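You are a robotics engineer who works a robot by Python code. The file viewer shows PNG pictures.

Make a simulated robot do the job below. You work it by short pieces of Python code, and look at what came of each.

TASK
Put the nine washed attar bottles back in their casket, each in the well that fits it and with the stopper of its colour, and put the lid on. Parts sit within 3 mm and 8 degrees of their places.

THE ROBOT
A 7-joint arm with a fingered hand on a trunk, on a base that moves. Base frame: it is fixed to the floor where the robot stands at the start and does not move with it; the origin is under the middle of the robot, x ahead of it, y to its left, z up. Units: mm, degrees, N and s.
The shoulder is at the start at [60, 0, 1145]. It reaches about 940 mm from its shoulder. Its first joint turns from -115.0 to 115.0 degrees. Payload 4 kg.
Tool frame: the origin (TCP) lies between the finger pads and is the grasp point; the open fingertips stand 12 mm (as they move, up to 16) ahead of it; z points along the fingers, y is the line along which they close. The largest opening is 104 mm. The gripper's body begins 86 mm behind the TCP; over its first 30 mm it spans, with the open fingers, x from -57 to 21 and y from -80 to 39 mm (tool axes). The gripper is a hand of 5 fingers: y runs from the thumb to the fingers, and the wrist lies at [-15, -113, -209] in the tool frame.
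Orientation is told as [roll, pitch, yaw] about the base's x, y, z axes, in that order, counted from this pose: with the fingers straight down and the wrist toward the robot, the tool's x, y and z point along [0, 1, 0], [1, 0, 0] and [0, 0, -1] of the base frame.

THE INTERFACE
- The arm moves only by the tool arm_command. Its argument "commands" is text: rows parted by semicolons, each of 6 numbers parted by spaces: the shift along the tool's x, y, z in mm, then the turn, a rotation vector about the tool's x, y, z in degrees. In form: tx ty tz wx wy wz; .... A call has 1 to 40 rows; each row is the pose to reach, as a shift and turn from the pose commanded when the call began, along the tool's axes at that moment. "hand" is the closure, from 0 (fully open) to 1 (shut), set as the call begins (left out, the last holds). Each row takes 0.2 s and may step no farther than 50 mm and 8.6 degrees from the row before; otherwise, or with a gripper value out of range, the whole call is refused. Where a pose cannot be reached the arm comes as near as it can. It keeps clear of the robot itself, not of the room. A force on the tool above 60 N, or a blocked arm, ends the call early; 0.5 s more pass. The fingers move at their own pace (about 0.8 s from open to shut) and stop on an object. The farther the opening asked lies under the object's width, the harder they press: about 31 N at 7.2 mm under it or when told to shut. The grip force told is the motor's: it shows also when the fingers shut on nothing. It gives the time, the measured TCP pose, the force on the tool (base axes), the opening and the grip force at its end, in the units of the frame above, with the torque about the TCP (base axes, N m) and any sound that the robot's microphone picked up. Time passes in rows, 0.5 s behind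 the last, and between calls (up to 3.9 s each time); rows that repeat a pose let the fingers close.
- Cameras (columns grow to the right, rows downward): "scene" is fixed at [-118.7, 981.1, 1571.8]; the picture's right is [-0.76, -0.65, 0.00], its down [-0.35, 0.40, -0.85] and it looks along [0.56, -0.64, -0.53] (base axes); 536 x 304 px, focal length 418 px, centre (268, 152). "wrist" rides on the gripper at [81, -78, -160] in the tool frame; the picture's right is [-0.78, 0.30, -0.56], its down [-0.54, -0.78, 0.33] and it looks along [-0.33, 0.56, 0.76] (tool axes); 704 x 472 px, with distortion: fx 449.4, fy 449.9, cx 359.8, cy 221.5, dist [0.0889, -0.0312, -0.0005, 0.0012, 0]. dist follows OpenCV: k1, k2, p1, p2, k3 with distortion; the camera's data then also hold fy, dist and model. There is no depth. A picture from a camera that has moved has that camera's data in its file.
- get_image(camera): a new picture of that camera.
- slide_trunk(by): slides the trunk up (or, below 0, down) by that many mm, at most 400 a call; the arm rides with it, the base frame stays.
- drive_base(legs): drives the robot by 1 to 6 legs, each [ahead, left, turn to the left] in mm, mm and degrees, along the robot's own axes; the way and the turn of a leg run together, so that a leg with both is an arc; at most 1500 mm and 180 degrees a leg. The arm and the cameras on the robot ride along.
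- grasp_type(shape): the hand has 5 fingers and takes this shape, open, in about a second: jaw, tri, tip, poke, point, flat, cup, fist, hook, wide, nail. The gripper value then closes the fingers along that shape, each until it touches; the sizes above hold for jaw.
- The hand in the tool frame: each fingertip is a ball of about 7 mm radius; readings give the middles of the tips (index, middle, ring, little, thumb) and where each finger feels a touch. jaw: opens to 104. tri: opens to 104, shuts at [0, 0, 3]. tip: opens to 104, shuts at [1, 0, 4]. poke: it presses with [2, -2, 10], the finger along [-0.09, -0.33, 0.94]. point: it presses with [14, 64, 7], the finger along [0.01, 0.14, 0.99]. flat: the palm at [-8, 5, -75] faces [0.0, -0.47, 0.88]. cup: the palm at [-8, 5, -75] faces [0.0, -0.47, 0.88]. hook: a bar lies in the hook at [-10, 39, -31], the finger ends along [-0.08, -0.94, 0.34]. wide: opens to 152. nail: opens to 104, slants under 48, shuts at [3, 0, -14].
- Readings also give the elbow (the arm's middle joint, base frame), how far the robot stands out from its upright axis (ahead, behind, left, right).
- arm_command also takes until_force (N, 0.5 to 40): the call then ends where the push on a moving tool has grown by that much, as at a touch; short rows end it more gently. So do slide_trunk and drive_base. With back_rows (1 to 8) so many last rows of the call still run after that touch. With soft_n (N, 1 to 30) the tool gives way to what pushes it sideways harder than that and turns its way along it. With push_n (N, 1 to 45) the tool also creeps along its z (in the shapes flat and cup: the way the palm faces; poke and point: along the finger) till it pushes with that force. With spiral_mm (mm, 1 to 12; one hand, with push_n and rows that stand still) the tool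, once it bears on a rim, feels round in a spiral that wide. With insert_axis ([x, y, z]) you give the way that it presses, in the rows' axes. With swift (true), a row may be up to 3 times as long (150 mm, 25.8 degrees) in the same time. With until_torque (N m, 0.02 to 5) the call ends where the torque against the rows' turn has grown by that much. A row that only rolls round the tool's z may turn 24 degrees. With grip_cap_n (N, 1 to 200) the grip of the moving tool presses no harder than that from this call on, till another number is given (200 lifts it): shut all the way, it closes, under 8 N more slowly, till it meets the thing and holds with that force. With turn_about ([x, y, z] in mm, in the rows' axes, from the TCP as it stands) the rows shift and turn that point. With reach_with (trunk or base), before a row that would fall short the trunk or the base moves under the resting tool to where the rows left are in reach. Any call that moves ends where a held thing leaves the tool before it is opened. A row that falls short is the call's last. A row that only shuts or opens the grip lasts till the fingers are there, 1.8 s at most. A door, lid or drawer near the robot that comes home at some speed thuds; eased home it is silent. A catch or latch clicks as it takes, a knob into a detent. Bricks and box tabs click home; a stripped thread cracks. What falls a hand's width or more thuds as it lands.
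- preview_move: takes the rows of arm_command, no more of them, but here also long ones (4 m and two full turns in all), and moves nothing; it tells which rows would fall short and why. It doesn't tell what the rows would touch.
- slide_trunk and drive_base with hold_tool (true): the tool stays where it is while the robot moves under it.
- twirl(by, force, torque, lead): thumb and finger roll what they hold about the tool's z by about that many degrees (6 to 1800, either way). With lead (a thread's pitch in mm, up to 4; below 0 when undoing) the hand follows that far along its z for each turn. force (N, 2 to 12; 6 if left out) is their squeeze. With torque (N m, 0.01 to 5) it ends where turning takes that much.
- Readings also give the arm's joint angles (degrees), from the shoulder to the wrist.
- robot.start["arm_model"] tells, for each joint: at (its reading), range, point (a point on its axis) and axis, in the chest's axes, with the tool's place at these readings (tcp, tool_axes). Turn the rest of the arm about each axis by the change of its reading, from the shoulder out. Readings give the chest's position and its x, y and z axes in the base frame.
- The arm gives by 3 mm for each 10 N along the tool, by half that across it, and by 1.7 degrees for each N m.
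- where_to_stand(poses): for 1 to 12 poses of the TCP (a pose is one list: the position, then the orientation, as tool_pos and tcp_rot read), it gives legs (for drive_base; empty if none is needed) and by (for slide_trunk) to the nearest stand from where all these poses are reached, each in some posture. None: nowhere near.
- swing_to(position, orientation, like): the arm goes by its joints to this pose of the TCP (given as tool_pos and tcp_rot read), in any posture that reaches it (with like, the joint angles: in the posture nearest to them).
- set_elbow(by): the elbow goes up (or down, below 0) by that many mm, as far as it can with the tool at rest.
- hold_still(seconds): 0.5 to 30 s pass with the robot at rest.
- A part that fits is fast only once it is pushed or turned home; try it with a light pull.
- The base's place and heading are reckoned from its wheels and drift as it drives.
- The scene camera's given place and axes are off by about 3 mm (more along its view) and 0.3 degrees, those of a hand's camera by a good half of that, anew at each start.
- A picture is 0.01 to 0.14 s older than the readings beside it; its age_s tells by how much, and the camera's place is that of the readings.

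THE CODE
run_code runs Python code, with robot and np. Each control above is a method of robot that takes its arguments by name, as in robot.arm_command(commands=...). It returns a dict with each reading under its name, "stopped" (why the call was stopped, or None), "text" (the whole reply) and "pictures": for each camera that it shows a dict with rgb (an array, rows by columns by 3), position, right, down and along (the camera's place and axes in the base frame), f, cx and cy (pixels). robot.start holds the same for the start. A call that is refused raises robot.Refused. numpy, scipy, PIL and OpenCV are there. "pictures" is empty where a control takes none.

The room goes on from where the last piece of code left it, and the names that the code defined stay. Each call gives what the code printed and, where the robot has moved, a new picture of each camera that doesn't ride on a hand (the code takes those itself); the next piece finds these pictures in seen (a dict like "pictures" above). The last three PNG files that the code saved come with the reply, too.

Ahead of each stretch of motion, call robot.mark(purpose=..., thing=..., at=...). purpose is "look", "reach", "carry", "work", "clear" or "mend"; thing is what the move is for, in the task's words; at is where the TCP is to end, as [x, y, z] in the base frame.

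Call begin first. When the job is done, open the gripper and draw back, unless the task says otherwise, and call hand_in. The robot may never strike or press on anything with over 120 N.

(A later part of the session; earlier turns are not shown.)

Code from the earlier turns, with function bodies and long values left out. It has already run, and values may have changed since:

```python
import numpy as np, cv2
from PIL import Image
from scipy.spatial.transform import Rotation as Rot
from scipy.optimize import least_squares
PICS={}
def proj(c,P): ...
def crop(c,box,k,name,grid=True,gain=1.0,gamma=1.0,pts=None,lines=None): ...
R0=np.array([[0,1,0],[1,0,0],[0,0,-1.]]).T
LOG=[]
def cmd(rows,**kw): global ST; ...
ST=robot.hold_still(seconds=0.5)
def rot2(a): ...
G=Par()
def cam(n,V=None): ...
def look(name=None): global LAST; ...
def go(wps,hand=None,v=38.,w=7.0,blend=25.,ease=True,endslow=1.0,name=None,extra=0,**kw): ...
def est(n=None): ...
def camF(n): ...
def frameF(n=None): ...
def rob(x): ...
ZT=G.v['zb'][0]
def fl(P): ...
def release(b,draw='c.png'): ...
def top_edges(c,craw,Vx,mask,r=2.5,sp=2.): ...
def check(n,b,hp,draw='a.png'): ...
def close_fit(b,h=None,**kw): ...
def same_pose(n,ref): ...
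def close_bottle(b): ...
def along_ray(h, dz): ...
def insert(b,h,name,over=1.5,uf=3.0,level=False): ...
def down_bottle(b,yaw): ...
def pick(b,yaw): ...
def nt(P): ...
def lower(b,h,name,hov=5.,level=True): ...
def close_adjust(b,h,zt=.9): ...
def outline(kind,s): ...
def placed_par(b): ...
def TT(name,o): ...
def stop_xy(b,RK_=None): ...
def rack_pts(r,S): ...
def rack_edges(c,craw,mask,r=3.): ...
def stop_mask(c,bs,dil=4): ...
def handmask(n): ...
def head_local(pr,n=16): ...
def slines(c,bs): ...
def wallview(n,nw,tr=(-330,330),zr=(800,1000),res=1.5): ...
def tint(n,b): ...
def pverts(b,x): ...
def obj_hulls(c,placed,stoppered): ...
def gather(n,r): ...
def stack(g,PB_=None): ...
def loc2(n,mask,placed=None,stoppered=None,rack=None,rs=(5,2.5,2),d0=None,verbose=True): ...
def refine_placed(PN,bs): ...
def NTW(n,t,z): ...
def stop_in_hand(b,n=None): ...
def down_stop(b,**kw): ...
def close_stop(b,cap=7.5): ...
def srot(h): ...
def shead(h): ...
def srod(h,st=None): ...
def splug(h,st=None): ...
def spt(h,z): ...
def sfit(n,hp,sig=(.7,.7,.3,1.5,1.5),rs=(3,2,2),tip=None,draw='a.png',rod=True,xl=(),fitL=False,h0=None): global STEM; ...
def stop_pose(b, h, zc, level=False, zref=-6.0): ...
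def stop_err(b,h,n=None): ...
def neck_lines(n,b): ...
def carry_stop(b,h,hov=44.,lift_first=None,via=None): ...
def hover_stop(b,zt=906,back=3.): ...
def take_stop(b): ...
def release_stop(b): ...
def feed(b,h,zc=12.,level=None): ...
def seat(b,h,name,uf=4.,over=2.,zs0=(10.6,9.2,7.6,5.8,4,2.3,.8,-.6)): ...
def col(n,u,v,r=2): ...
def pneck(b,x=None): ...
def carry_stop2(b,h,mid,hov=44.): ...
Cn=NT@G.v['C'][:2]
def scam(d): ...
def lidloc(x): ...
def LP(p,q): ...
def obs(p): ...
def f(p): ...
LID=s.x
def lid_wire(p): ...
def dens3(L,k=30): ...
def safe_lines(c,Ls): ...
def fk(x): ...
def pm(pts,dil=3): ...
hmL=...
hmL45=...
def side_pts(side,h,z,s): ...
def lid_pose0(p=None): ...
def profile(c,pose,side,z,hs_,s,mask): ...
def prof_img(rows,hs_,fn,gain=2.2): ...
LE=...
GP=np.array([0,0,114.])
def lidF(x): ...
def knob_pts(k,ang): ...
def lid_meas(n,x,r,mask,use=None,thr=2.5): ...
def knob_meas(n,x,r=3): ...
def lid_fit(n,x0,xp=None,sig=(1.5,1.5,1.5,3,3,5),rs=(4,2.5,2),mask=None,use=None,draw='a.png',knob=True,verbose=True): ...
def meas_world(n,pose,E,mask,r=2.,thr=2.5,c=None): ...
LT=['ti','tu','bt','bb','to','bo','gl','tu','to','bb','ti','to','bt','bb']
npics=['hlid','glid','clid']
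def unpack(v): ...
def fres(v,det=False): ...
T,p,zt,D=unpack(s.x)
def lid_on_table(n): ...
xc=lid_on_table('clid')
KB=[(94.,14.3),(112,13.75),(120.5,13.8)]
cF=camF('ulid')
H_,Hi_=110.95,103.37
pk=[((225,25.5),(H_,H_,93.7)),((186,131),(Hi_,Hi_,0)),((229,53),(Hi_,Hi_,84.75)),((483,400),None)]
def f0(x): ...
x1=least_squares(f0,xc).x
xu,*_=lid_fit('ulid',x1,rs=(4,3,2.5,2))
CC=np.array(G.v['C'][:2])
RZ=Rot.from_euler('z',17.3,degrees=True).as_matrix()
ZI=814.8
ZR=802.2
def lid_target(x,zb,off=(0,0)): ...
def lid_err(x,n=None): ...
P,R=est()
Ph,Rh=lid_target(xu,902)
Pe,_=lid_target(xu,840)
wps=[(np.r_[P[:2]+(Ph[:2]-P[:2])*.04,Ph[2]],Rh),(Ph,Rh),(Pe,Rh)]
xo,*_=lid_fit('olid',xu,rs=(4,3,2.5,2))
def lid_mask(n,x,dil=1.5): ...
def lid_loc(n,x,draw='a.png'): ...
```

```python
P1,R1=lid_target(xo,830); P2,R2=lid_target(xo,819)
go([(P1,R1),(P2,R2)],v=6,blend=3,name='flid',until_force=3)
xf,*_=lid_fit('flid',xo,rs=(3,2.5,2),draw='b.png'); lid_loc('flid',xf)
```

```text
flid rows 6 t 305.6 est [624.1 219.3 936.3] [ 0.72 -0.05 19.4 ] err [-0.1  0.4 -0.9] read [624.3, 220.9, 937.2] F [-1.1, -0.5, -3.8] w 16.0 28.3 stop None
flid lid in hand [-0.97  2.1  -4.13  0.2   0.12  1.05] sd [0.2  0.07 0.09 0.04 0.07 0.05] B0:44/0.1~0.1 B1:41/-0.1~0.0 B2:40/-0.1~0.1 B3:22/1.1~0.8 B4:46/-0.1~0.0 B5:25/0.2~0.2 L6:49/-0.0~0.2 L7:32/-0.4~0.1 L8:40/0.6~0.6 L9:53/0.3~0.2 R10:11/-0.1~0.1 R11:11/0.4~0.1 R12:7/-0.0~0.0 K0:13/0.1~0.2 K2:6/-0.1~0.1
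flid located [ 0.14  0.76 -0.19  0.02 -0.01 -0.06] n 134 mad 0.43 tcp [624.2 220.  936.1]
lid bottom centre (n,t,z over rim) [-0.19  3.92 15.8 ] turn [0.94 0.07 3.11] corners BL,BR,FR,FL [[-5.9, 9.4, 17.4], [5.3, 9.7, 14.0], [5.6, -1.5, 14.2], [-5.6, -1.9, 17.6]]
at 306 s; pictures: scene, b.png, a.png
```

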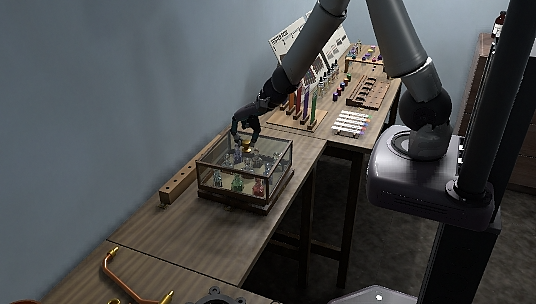

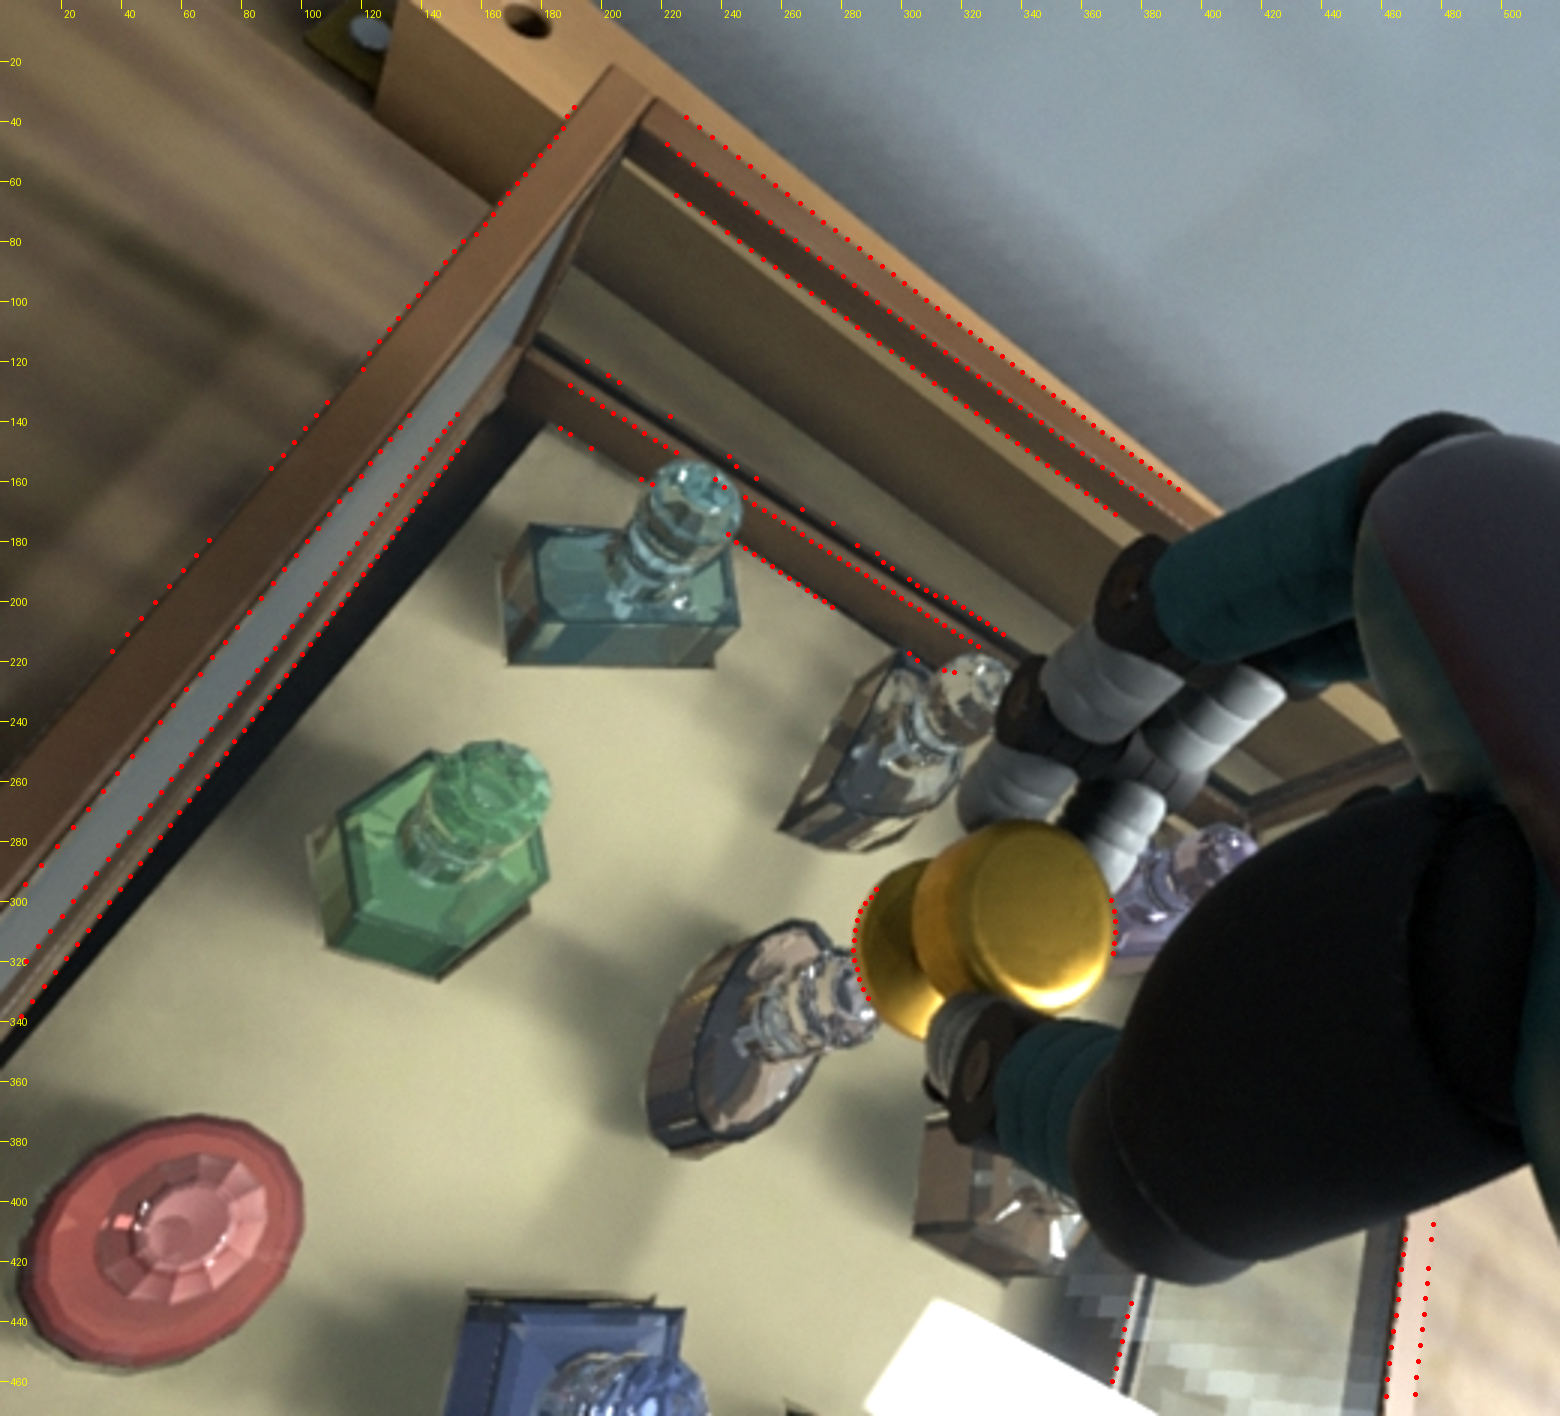

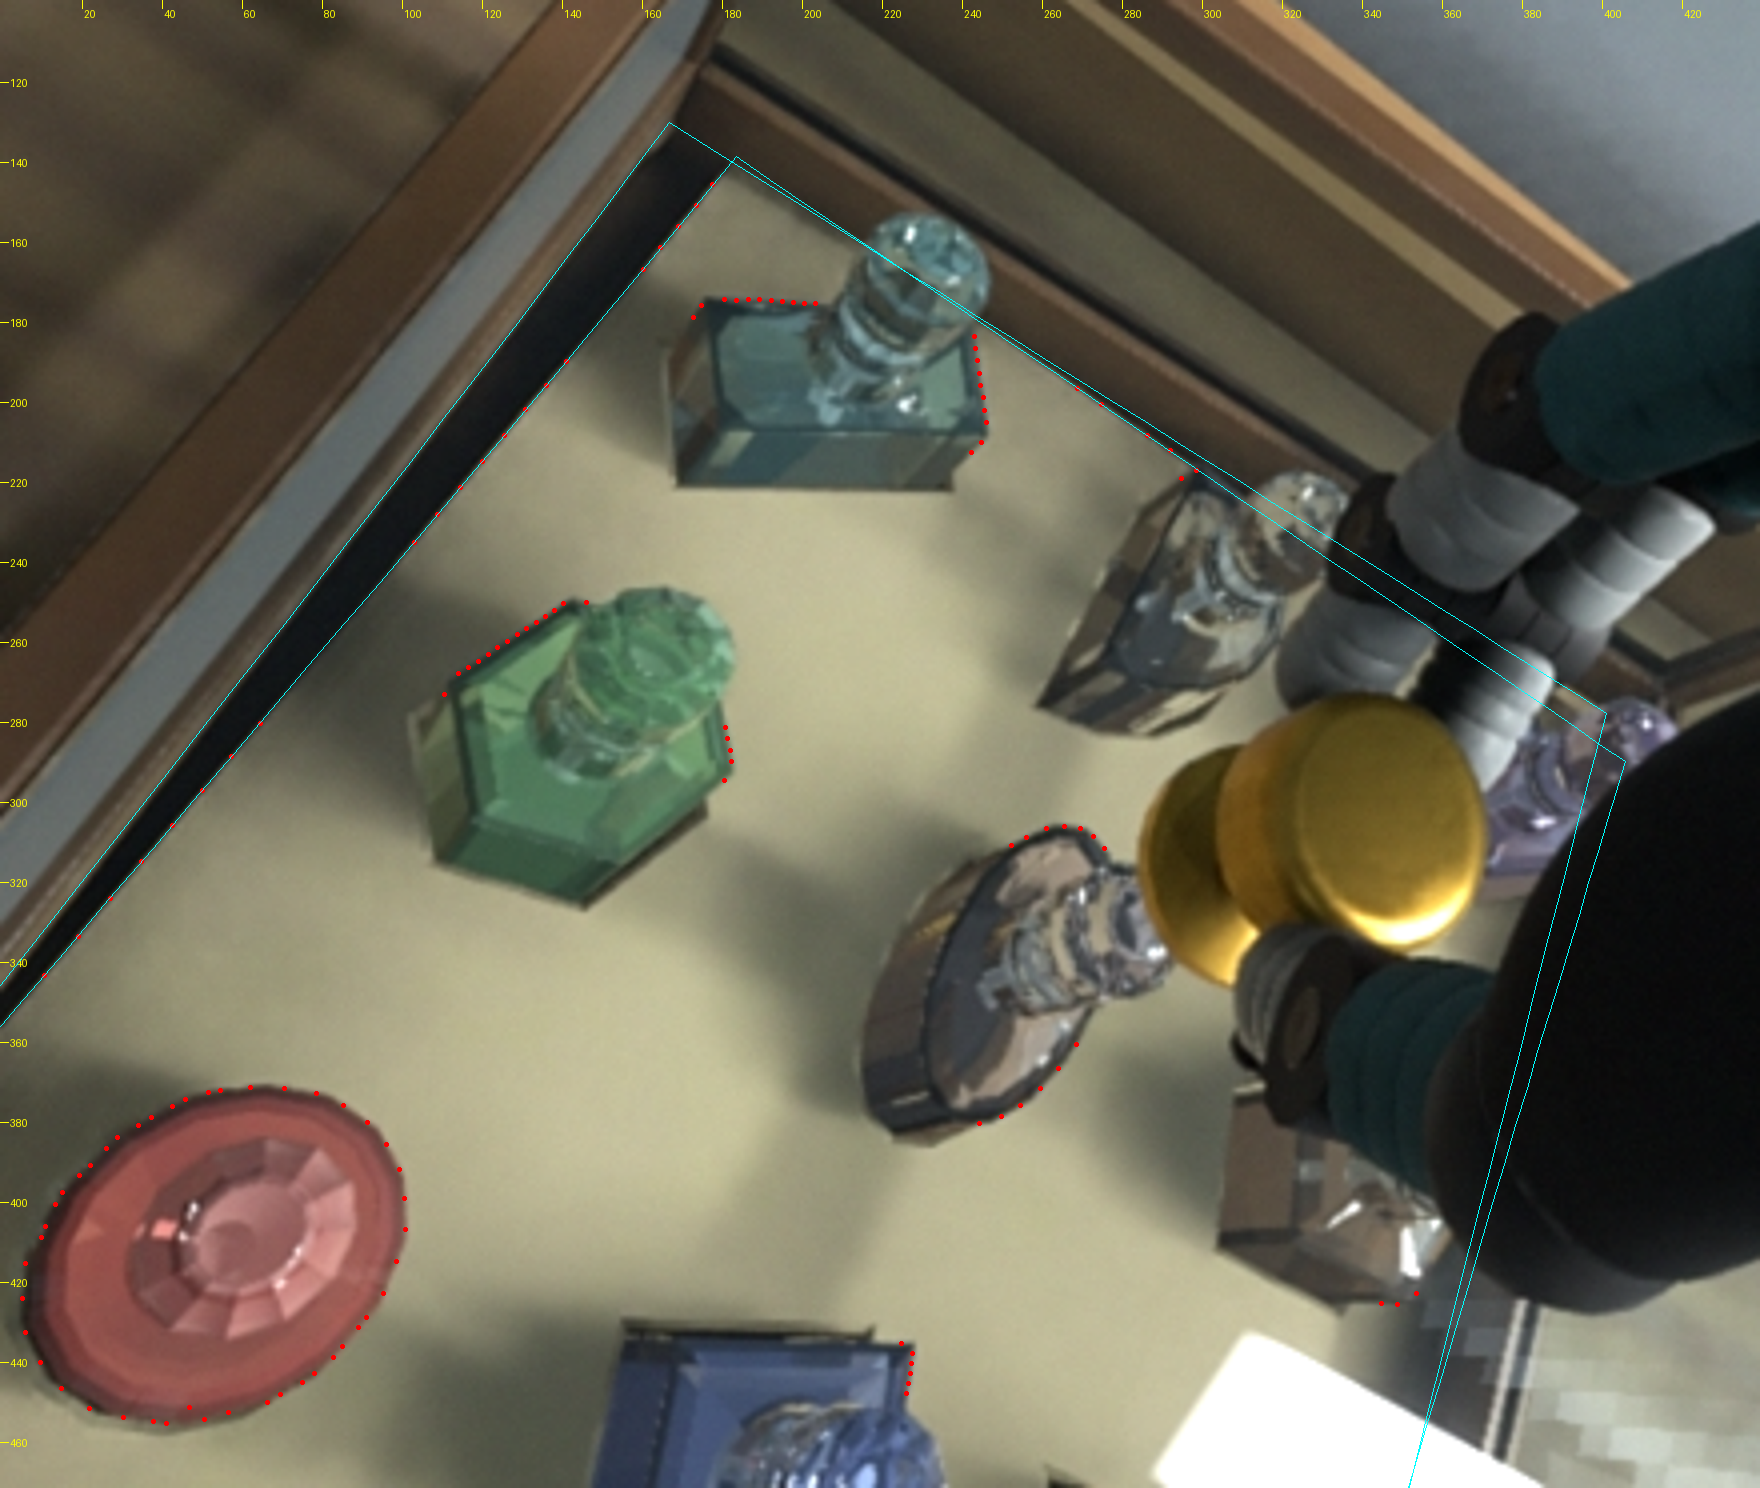

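```python
x=xf
for i in range(4):
    n='flid%d'%i; look(n); x,*_=lid_fit(n,x,rs=(5,3,2.5,2),draw=None,verbose=False); print(n,x.round(2),PICS[n].get('age_s'),est(n)[0].round(1))
print(ST['text'])
ims=[crop(PICS[n],(280,180,460,440),3,None,gain=1.5) for n in ('ulid','olid','flid3')]
Image.fromarray(np.hstack([np.array(i) for i in ims])).save('a.png')
for l in LOG[-3:]: print(l['fingertips'],l['touch'],l['gripper_force'],l['force'],l['moment'])
```

```text
flid0 [-0.98  2.1  -4.13  0.2   0.11  1.06] 0.026 [624.1 219.3 936.3]
flid1 [-0.96  2.11 -4.13  0.2   0.12  1.05] 0.026 [624.1 219.3 936.3]
flid2 [-0.97  2.1  -4.13  0.2   0.12  1.05] 0.026 [624.1 219.3 936.3]
flid3 [-0.98  2.1  -4.13  0.2   0.11  1.05] 0.026 [624.1 219.3 936.3]
time_s: 305.6
tool_pos: [624.3, 220.9, 937.2]
tcp_rot: [0.6, 0.0, 19.2]
force: [-1.1, -0.5, -3.8]
moment: [-0.02, 0.02, -0.01]
gripper_width: 16.0
gripper_force: 28.3
shape: tri
fingertips: [[9.7, 16.7, 4.5], [-6.2, 16.0, 4.3], [-24.9, -5.6, -65.5], [-37.2, -4.9, -71.0], [-0.6, -18.5, 3.2]]
touch: [[8.3, 11.9, 3.8], [-4.5, 12.5, 4.5], -, -, [0.9, -13.7, 2.7]]
joint angles: [-4.8, 30.3, -10.8, 119.2, -54.3, -10.7, 52.7]
elbow: [340.4, 150.2, 1445.9]
joints allow a turn about the tool's z of: [210.0, -340.0]
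trunk travel left (down, up): [-723.0, 267.0]
robot x, y, heading: [117.7, 65.3, 17.6]
stands out: [584.0, 276.0, 276.0, 276.0]
chest position: [120.2, 66.7, 1143.3]
chest axes: [[0.9523, 0.3051, -0.0017], [-0.3051, 0.9523, -0.0006], [0.0014, 0.0011, 1.0]]
[[9.4, 15.9, 4.5], [-10.2, 16.7, 2.9], [-25.6, -6.3, -64.3], [-36.7, -5.7, -70.2], [-0.6, -18.5, 3.2]] [[6.8, 12.8, 4.5], [-7.3, 12.1, 4.2], None, None, [1.7, -12.3, 3.1]] 28.0 [-1.1, 0.1, -5.2] [-0.01, -0.01, 0.01]
[[9.4, 15.9, 4.5], [-8.5, 16.5, 3.6], [-24.9, -5.6, -65.5], [-37.2, -4.9, -71.0], [-0.6, -18.5, 3.2]] [[7.3, 13.3, 3.4], [-6.0, 11.7, 4.0], None, None, [0.4, -12.4, 3.1]] 27.9 [0.3, -0.9, -4.6] [0.0, -0.02, -0.02]
[[9.7, 16.7, 4.5], [-6.2, 16.0, 4.3], [-24.9, -5.6, -65.5], [-37.2, -4.9, -71.0], [-0.6, -18.5, 3.2]] [[8.3, 11.9, 3.8], [-4.5, 12.5, 4.5], None, None, [0.9, -13.7, 2.7]] 28.3 [-1.1, -0.5, -3.8] [-0.02, 0.02, -0.01]
at 306 s; pictures: a.png
```

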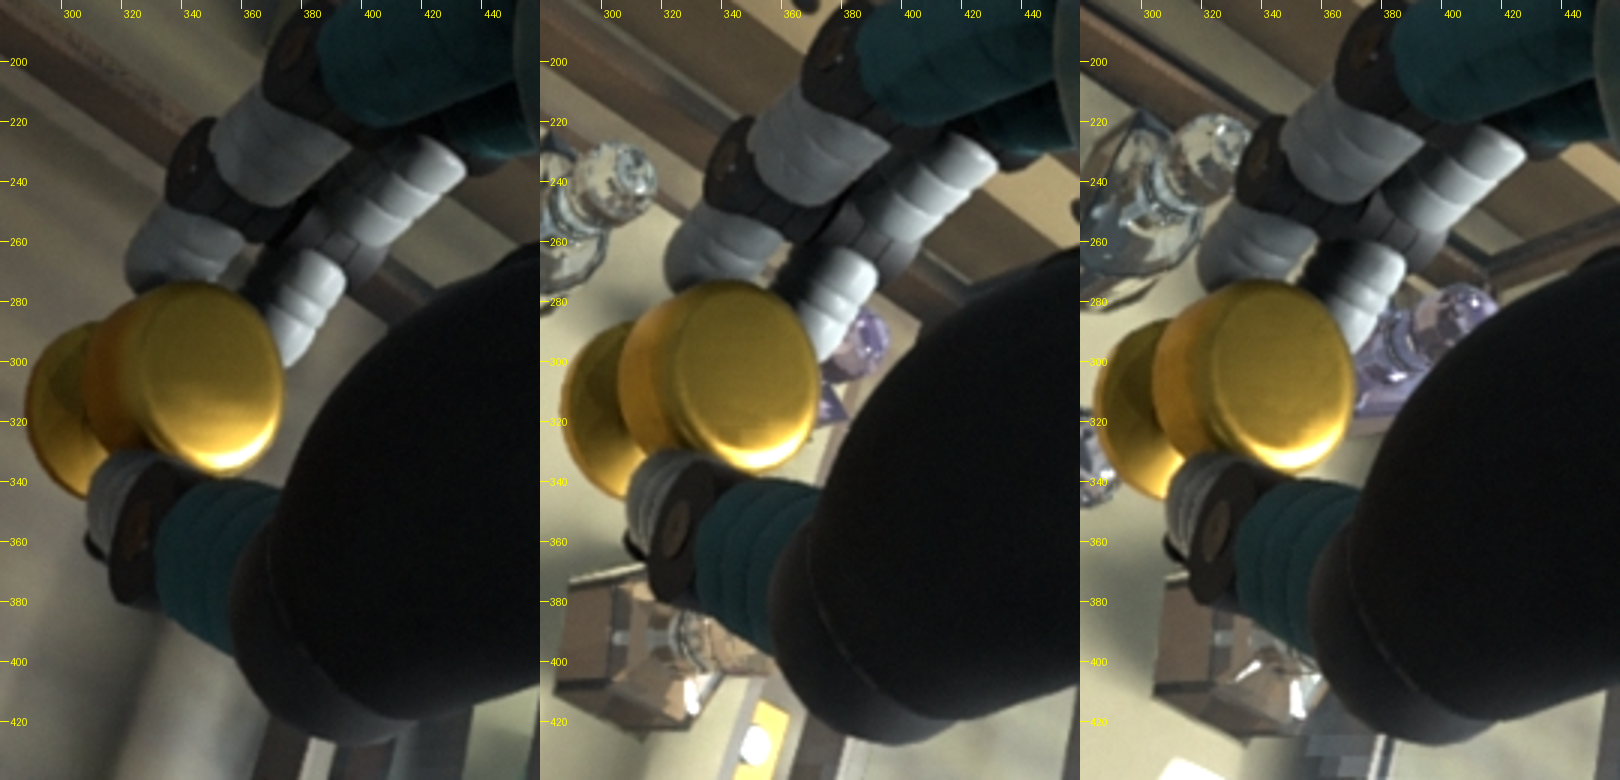

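```python
same_pose('flid3','flid')
P2,R2=lid_target(xf,818.5)
go([(P2,R2)],v=6,w=2,name='f2lid')
xg,*_=lid_fit('f2lid',xf,rs=(5,3,2.5,2),draw=None); lid_loc('f2lid',xg)
print(ST['fingertips'],ST['touch'],ST['moment'])
```

```text
f2lid rows 4 t 306.9 est [625.3 217.6 936.7] [-0.3  -0.58 15.92] err [ 0.6 -0.4  0.1] read [624.8, 218.9, 936.3] F [-0.4, -0.4, -4.5] w 15.9 27.8 stop None
f2lid lid in hand [-1.1   2.46 -4.16  0.25  0.11  0.59] sd [0.2  0.07 0.08 0.04 0.07 0.05] B0:43/-0.0~0.1 B1:40/-0.1~0.0 B2:40/0.2~0.1 B3:40/-0.4~0.1 B4:39/0.1~0.0 B5:3/0.5~0.1 L6:49/0.0~0.1 L7:32/-0.4~0.1 L8:28/0.2~0.2 L9:42/0.4~0.2 R10:11/-0.2~0.1 R11:12/0.3~0.1 R12:2/0.0~0.1 R13:2/0.5~0.0 K0:13/0.1~0.2 K2:6/-0.2~0.1
f2lid located [-0.48  0.33 -0.09 -0.    0.02 -0.  ] n 152 mad 0.52 tcp [624.8 218.  936.6]
lid bottom centre (n,t,z over rim) [ 0.91  0.24 16.2 ] turn [-0.04 -0.46 -0.79] corners BL,BR,FR,FL [[2.3, -1.2, 17.0], [-0.5, -1.2, 17.1], [-0.5, 1.7, 15.4], [2.4, 1.7, 15.3]]
[[9.7, 16.7, 4.5], [-6.2, 16.0, 4.3], [-24.9, -5.6, -65.5], [-37.2, -4.9, -71.0], [1.0, -17.8, 3.1]] [[7.9, 11.8, 4.1], [-3.9, 12.5, 4.3], None, None, [2.4, -13.8, 2.3]] [0.03, 0.0, 0.0]
at 307 s; pictures: scene, a.png
```

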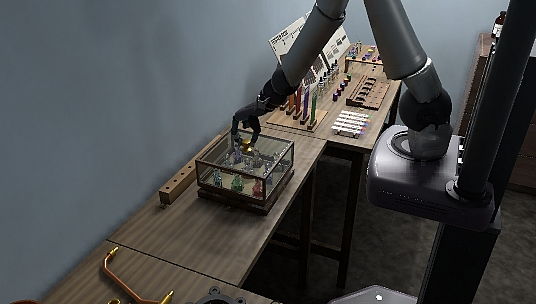

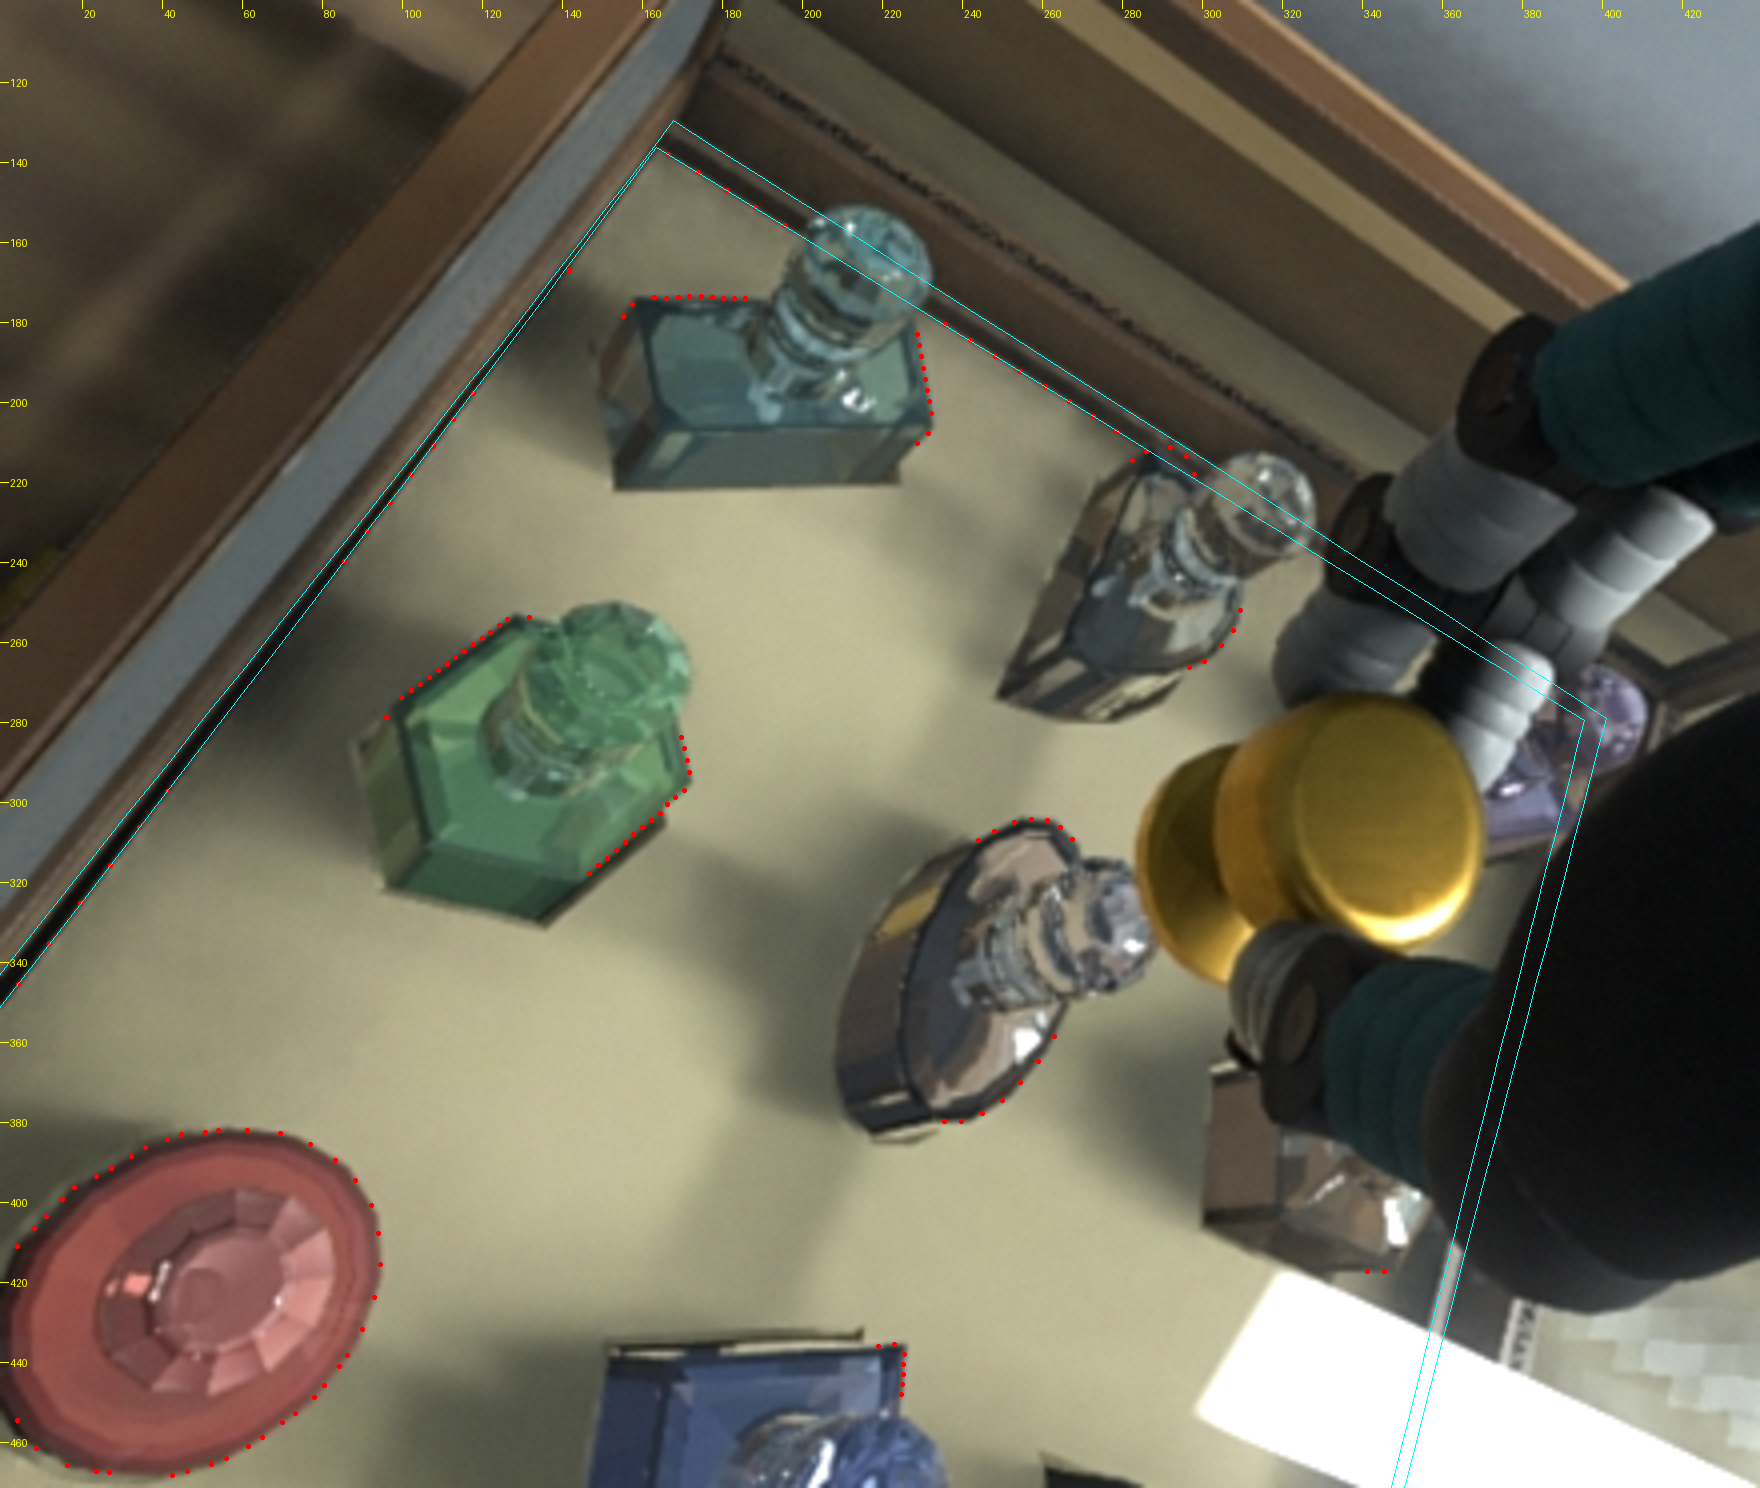

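```python
def lid_down(x,zs,name,uf=3.,dyaw=0.,off=(0,0),**kw):
    P,R=est(); rows=[]; x=x.copy(); x[5]+=dyaw
    for z in zs:
        Pt,Rt=lid_target(x,ZR+z,off); rows.append(np.r_[R.T@(Pt-P),np.degrees(Rot.from_matrix(R.T@Rt).as_rotvec())])
    cmd(np.array(rows),until_force=uf,**kw); look(name)
    print('t',ST['time_s'],'stop',ST['stopped'],'F',ST['force'],ST['moment'],'w',ST['gripper_width'],ST['gripper_force'],'HEARD',ST.get('heard'),ST['fingertips'])
    x2,*_=lid_fit(name,x,rs=(4,3,2.5,2),draw=None); lid_loc(name,x2); return x2
xh=lid_down(xg,[15.8,15,13.6,12,10,7.5,5,2.5,.5,-1.5],'slid',dyaw=-.15)
```

```text
t 308.5 stop stopped in row 5: the force on the tool changed by as much as was asked; the commanded pose now lies on the row's line, as far along as the tool got F [-0.3, 0.1, -4.0] [-0.01, 0.04, 0.05] w 15.8 27.9 HEARD None [[9.7, 16.7, 4.5], [-6.3, 15.4, 3.1], [-24.9, -5.6, -65.5], [-37.2, -4.9, -71.0], [2.6, -18.1, 2.8]]
slid lid in hand [-1.65  2.98 -4.21  0.08 -0.38 -3.14] sd [0.2  0.07 0.08 0.05 0.06 0.05] B0:41/-0.0~0.1 B1:38/-0.1~0.0 B2:40/0.0~0.1 B3:24/0.0~0.3 B4:41/0.1~0.1 B5:5/-0.1~0.0 L6:50/-0.2~0.1 L7:17/-0.1~0.3 L8:48/1.3~0.4 L9:50/0.2~0.1 R10:11/-0.2~0.0 R11:12/0.2~0.1 R12:3/-0.2~0.1 R13:1/-0.1~0.0 K0:13/0.1~0.2 K2:6/0.4~0.1
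slid located [-0.72  0.03  0.16  0.03  0.01 -0.03] n 148 mad 0.58 tcp [624.6 218.5 934. ]
lid bottom centre (n,t,z over rim) [-0.25  1.52 13.6 ] turn [ 0.06 -0.24 -3.46] corners BL,BR,FR,FL [[5.8, -4.9, 14.1], [-6.7, -4.5, 13.9], [-6.3, 8.0, 13.1], [6.2, 7.6, 13.3]]
at 308 s; pictures: scene, a.png
```

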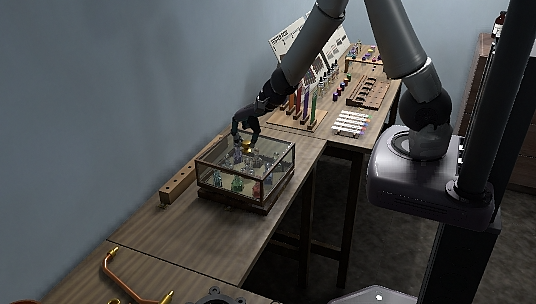

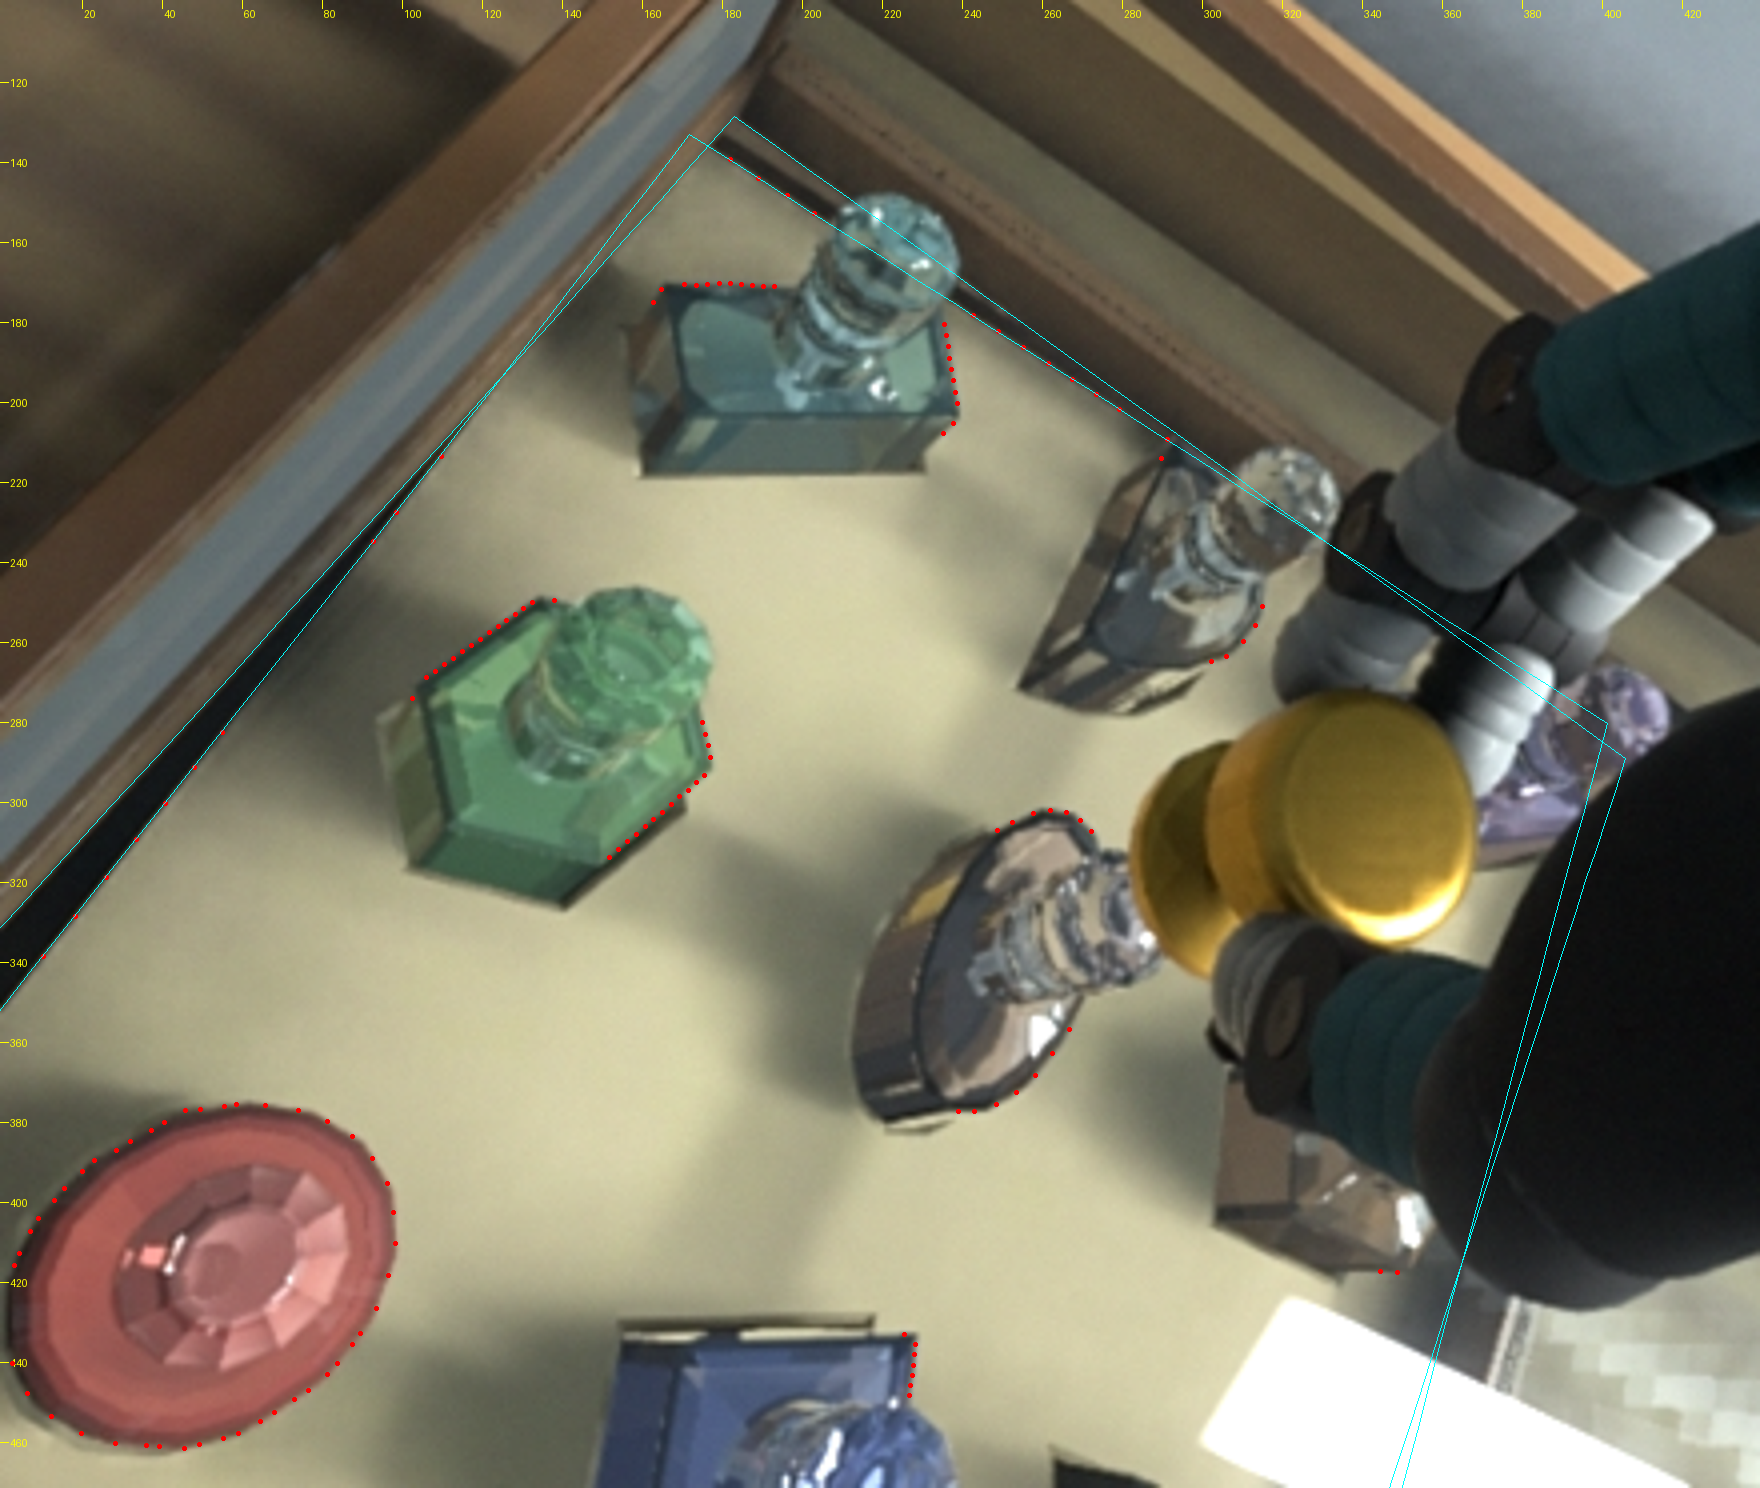

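```python
robot.mark(purpose='mend',thing='lid',at=fl(lid_target(xh,ZR)[0]))
P2,R2=lid_target(xh,ZR+15.3)
go([(P2,R2)],v=6,w=2,name='f3lid',grip_cap_n=14)
xi,*_=lid_fit('f3lid',xh,rs=(6,4,3,2.5,2),draw=None); lid_loc('f3lid',xi)
print(ST['fingertips'],ST['touch'],ST['moment'])
```

```text
f3lid rows 4 t 309.9 est [624.5 217.4 936.7] [-0.25  0.38 20.24] err [-1.4 -0.1  1. ] read [624.6, 217.4, 937.2] F [0.3, 0.4, -4.5] w 19.0 14.2 stop None
f3lid lid in hand [-0.95  1.81 -4.32  0.47  0.92 -3.27] sd [0.2  0.07 0.09 0.04 0.06 0.05] B0:40/0.1~0.1 B1:37/-0.0~0.0 B2:32/0.3~0.1 B3:28/-0.3~0.1 B4:42/-0.0~0.0 B5:43/0.0~0.1 L6:50/0.2~0.2 L7:33/-0.6~0.1 L8:42/0.3~0.4 L9:42/0.2~0.4 R10:11/-0.2~0.0 R11:7/0.4~0.1 R12:8/-0.1~0.1 R13:9/0.4~0.1 K0:13/0.2~0.2 K2:6/-0.1~0.1
f3lid located [ 0.85  0.01  0.16  0.01 -0.03 -0.04] n 107 mad 0.5 tcp [625.3 217.4 936.9]
lid bottom centre (n,t,z over rim) [-2.3  -0.82 16.36] turn [ 0.18  1.27 -0.38] corners BL,BR,FR,FL [[-1.6, -1.5, 14.4], [-3.0, -1.5, 13.8], [-3.0, -0.1, 18.3], [-1.6, -0.1, 19.0]]
[[9.2, 17.7, 3.7], [-9.2, 15.5, 3.9], [-24.9, -5.6, -65.5], [-37.2, -4.9, -71.0], [1.0, -19.4, 3.1]] [[7.1, 12.4, 4.0], [-7.0, 11.7, 3.0], None, None, [1.5, -12.8, 3.5]] [0.04, -0.02, 0.01]
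at 310 s; pictures: scene, a.png
```

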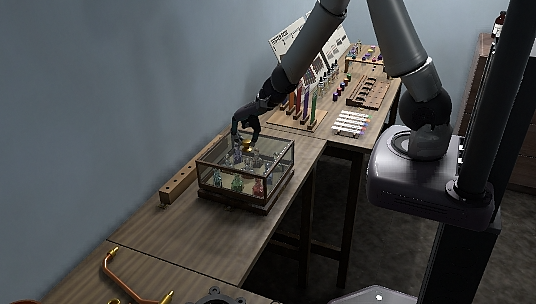

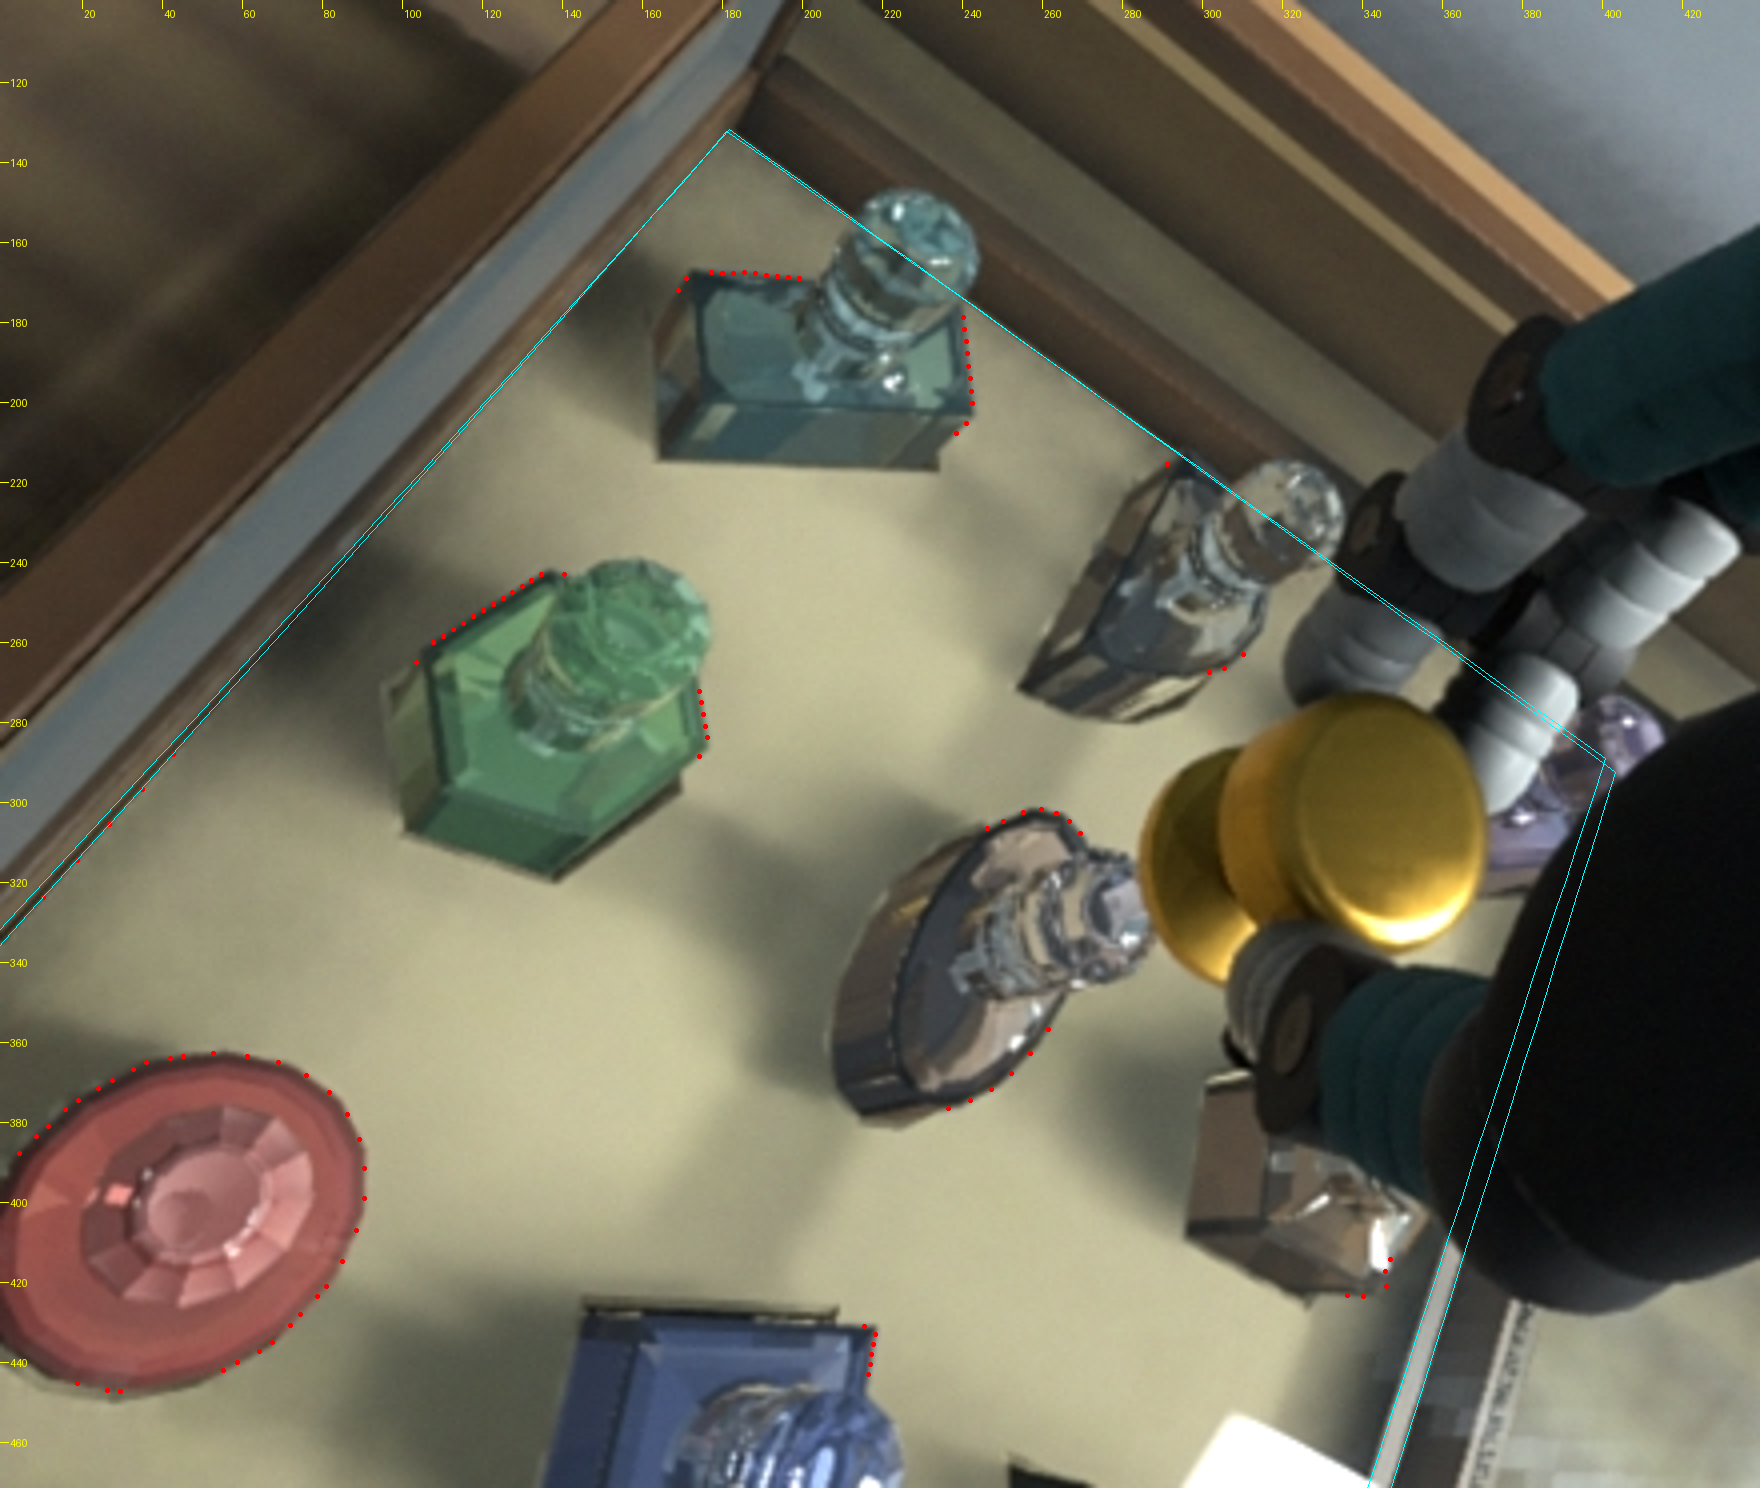

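```python
look('f3b'); xi2,*_=lid_fit('f3b',xi,rs=(4,3,2.5,2),draw=None); same_pose('f3b','f3lid')
P2,R2=lid_target(xi2,ZR+15.8)
go([(P2,R2)],v=6,w=2,name='f4lid')
xj,*_=lid_fit('f4lid',xi2,rs=(6,4,3,2.5,2),draw=None); lid_loc('f4lid',xj)
print(ST['fingertips'],ST['touch'],ST['moment'])
```

```text
f3b lid in hand [-0.93  1.83 -4.31  0.47  0.93 -3.28] sd [0.2  0.07 0.09 0.04 0.06 0.05] B0:40/0.2~0.1 B1:37/-0.1~0.0 B2:32/0.3~0.1 B3:28/-0.3~0.1 B4:42/-0.0~0.0 B5:43/-0.0~0.1 L6:50/0.2~0.2 L7:33/-0.6~0.1 L8:41/0.4~0.6 L9:42/0.2~0.4 R10:11/-0.2~0.0 R11:6/0.4~0.1 R12:8/-0.1~0.0 R13:9/0.4~0.0 K0:13/0.2~0.2 K2:6/-0.1~0.1
f4lid rows 3 t 311.1 est [623.9 218.  935.7] [-0.4  -0.67 20.84] err [-0.7 -0.4 -0.7] read [625.4, 218.5, 936.8] F [0.0, -0.9, -5.3] w 17.6 14.2 stop None
f4lid lid in hand [-0.81  1.64 -4.59  0.01  1.15 -2.47] sd [0.2  0.06 0.09 0.04 0.06 0.05] B0:40/0.1~0.1 B1:38/-0.1~0.0 B2:34/0.1~0.1 B3:33/0.6~0.8 B4:43/-0.1~0.0 B5:36/0.0~0.2 L6:50/0.2~0.2 L7:33/-0.5~0.1 L8:39/0.2~0.3 L9:44/1.0~0.6 R10:11/-0.1~0.0 R11:10/0.4~0.2 R12:8/-0.0~0.0 R13:9/0.3~0.4 K0:13/0.2~0.3 K2:6/-0.1~0.1
f4lid located [ 0.91  0.04  0.7   0.   -0.04 -0.04] n 128 mad 0.82 tcp [624.9 218.  936.4]
lid bottom centre (n,t,z over rim) [-0.61 -1.42 15.62] turn [-0.39  0.43  1.03] corners BL,BR,FR,FL [[-2.5, 0.4, 14.1], [1.2, 0.4, 15.5], [1.3, -3.3, 17.1], [-2.4, -3.3, 15.7]]
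[[9.2, 17.7, 3.7], [-9.2, 15.5, 3.9], [-24.9, -5.6, -65.5], [-37.2, -4.9, -71.0], [1.8, -18.6, 2.6]] [[6.4, 13.4, 4.3], [-7.3, 11.6, 3.7], None, None, [0.4, -12.6, 3.1]] [0.01, 0.02, -0.04]
at 311 s; pictures: scene, a.png
```

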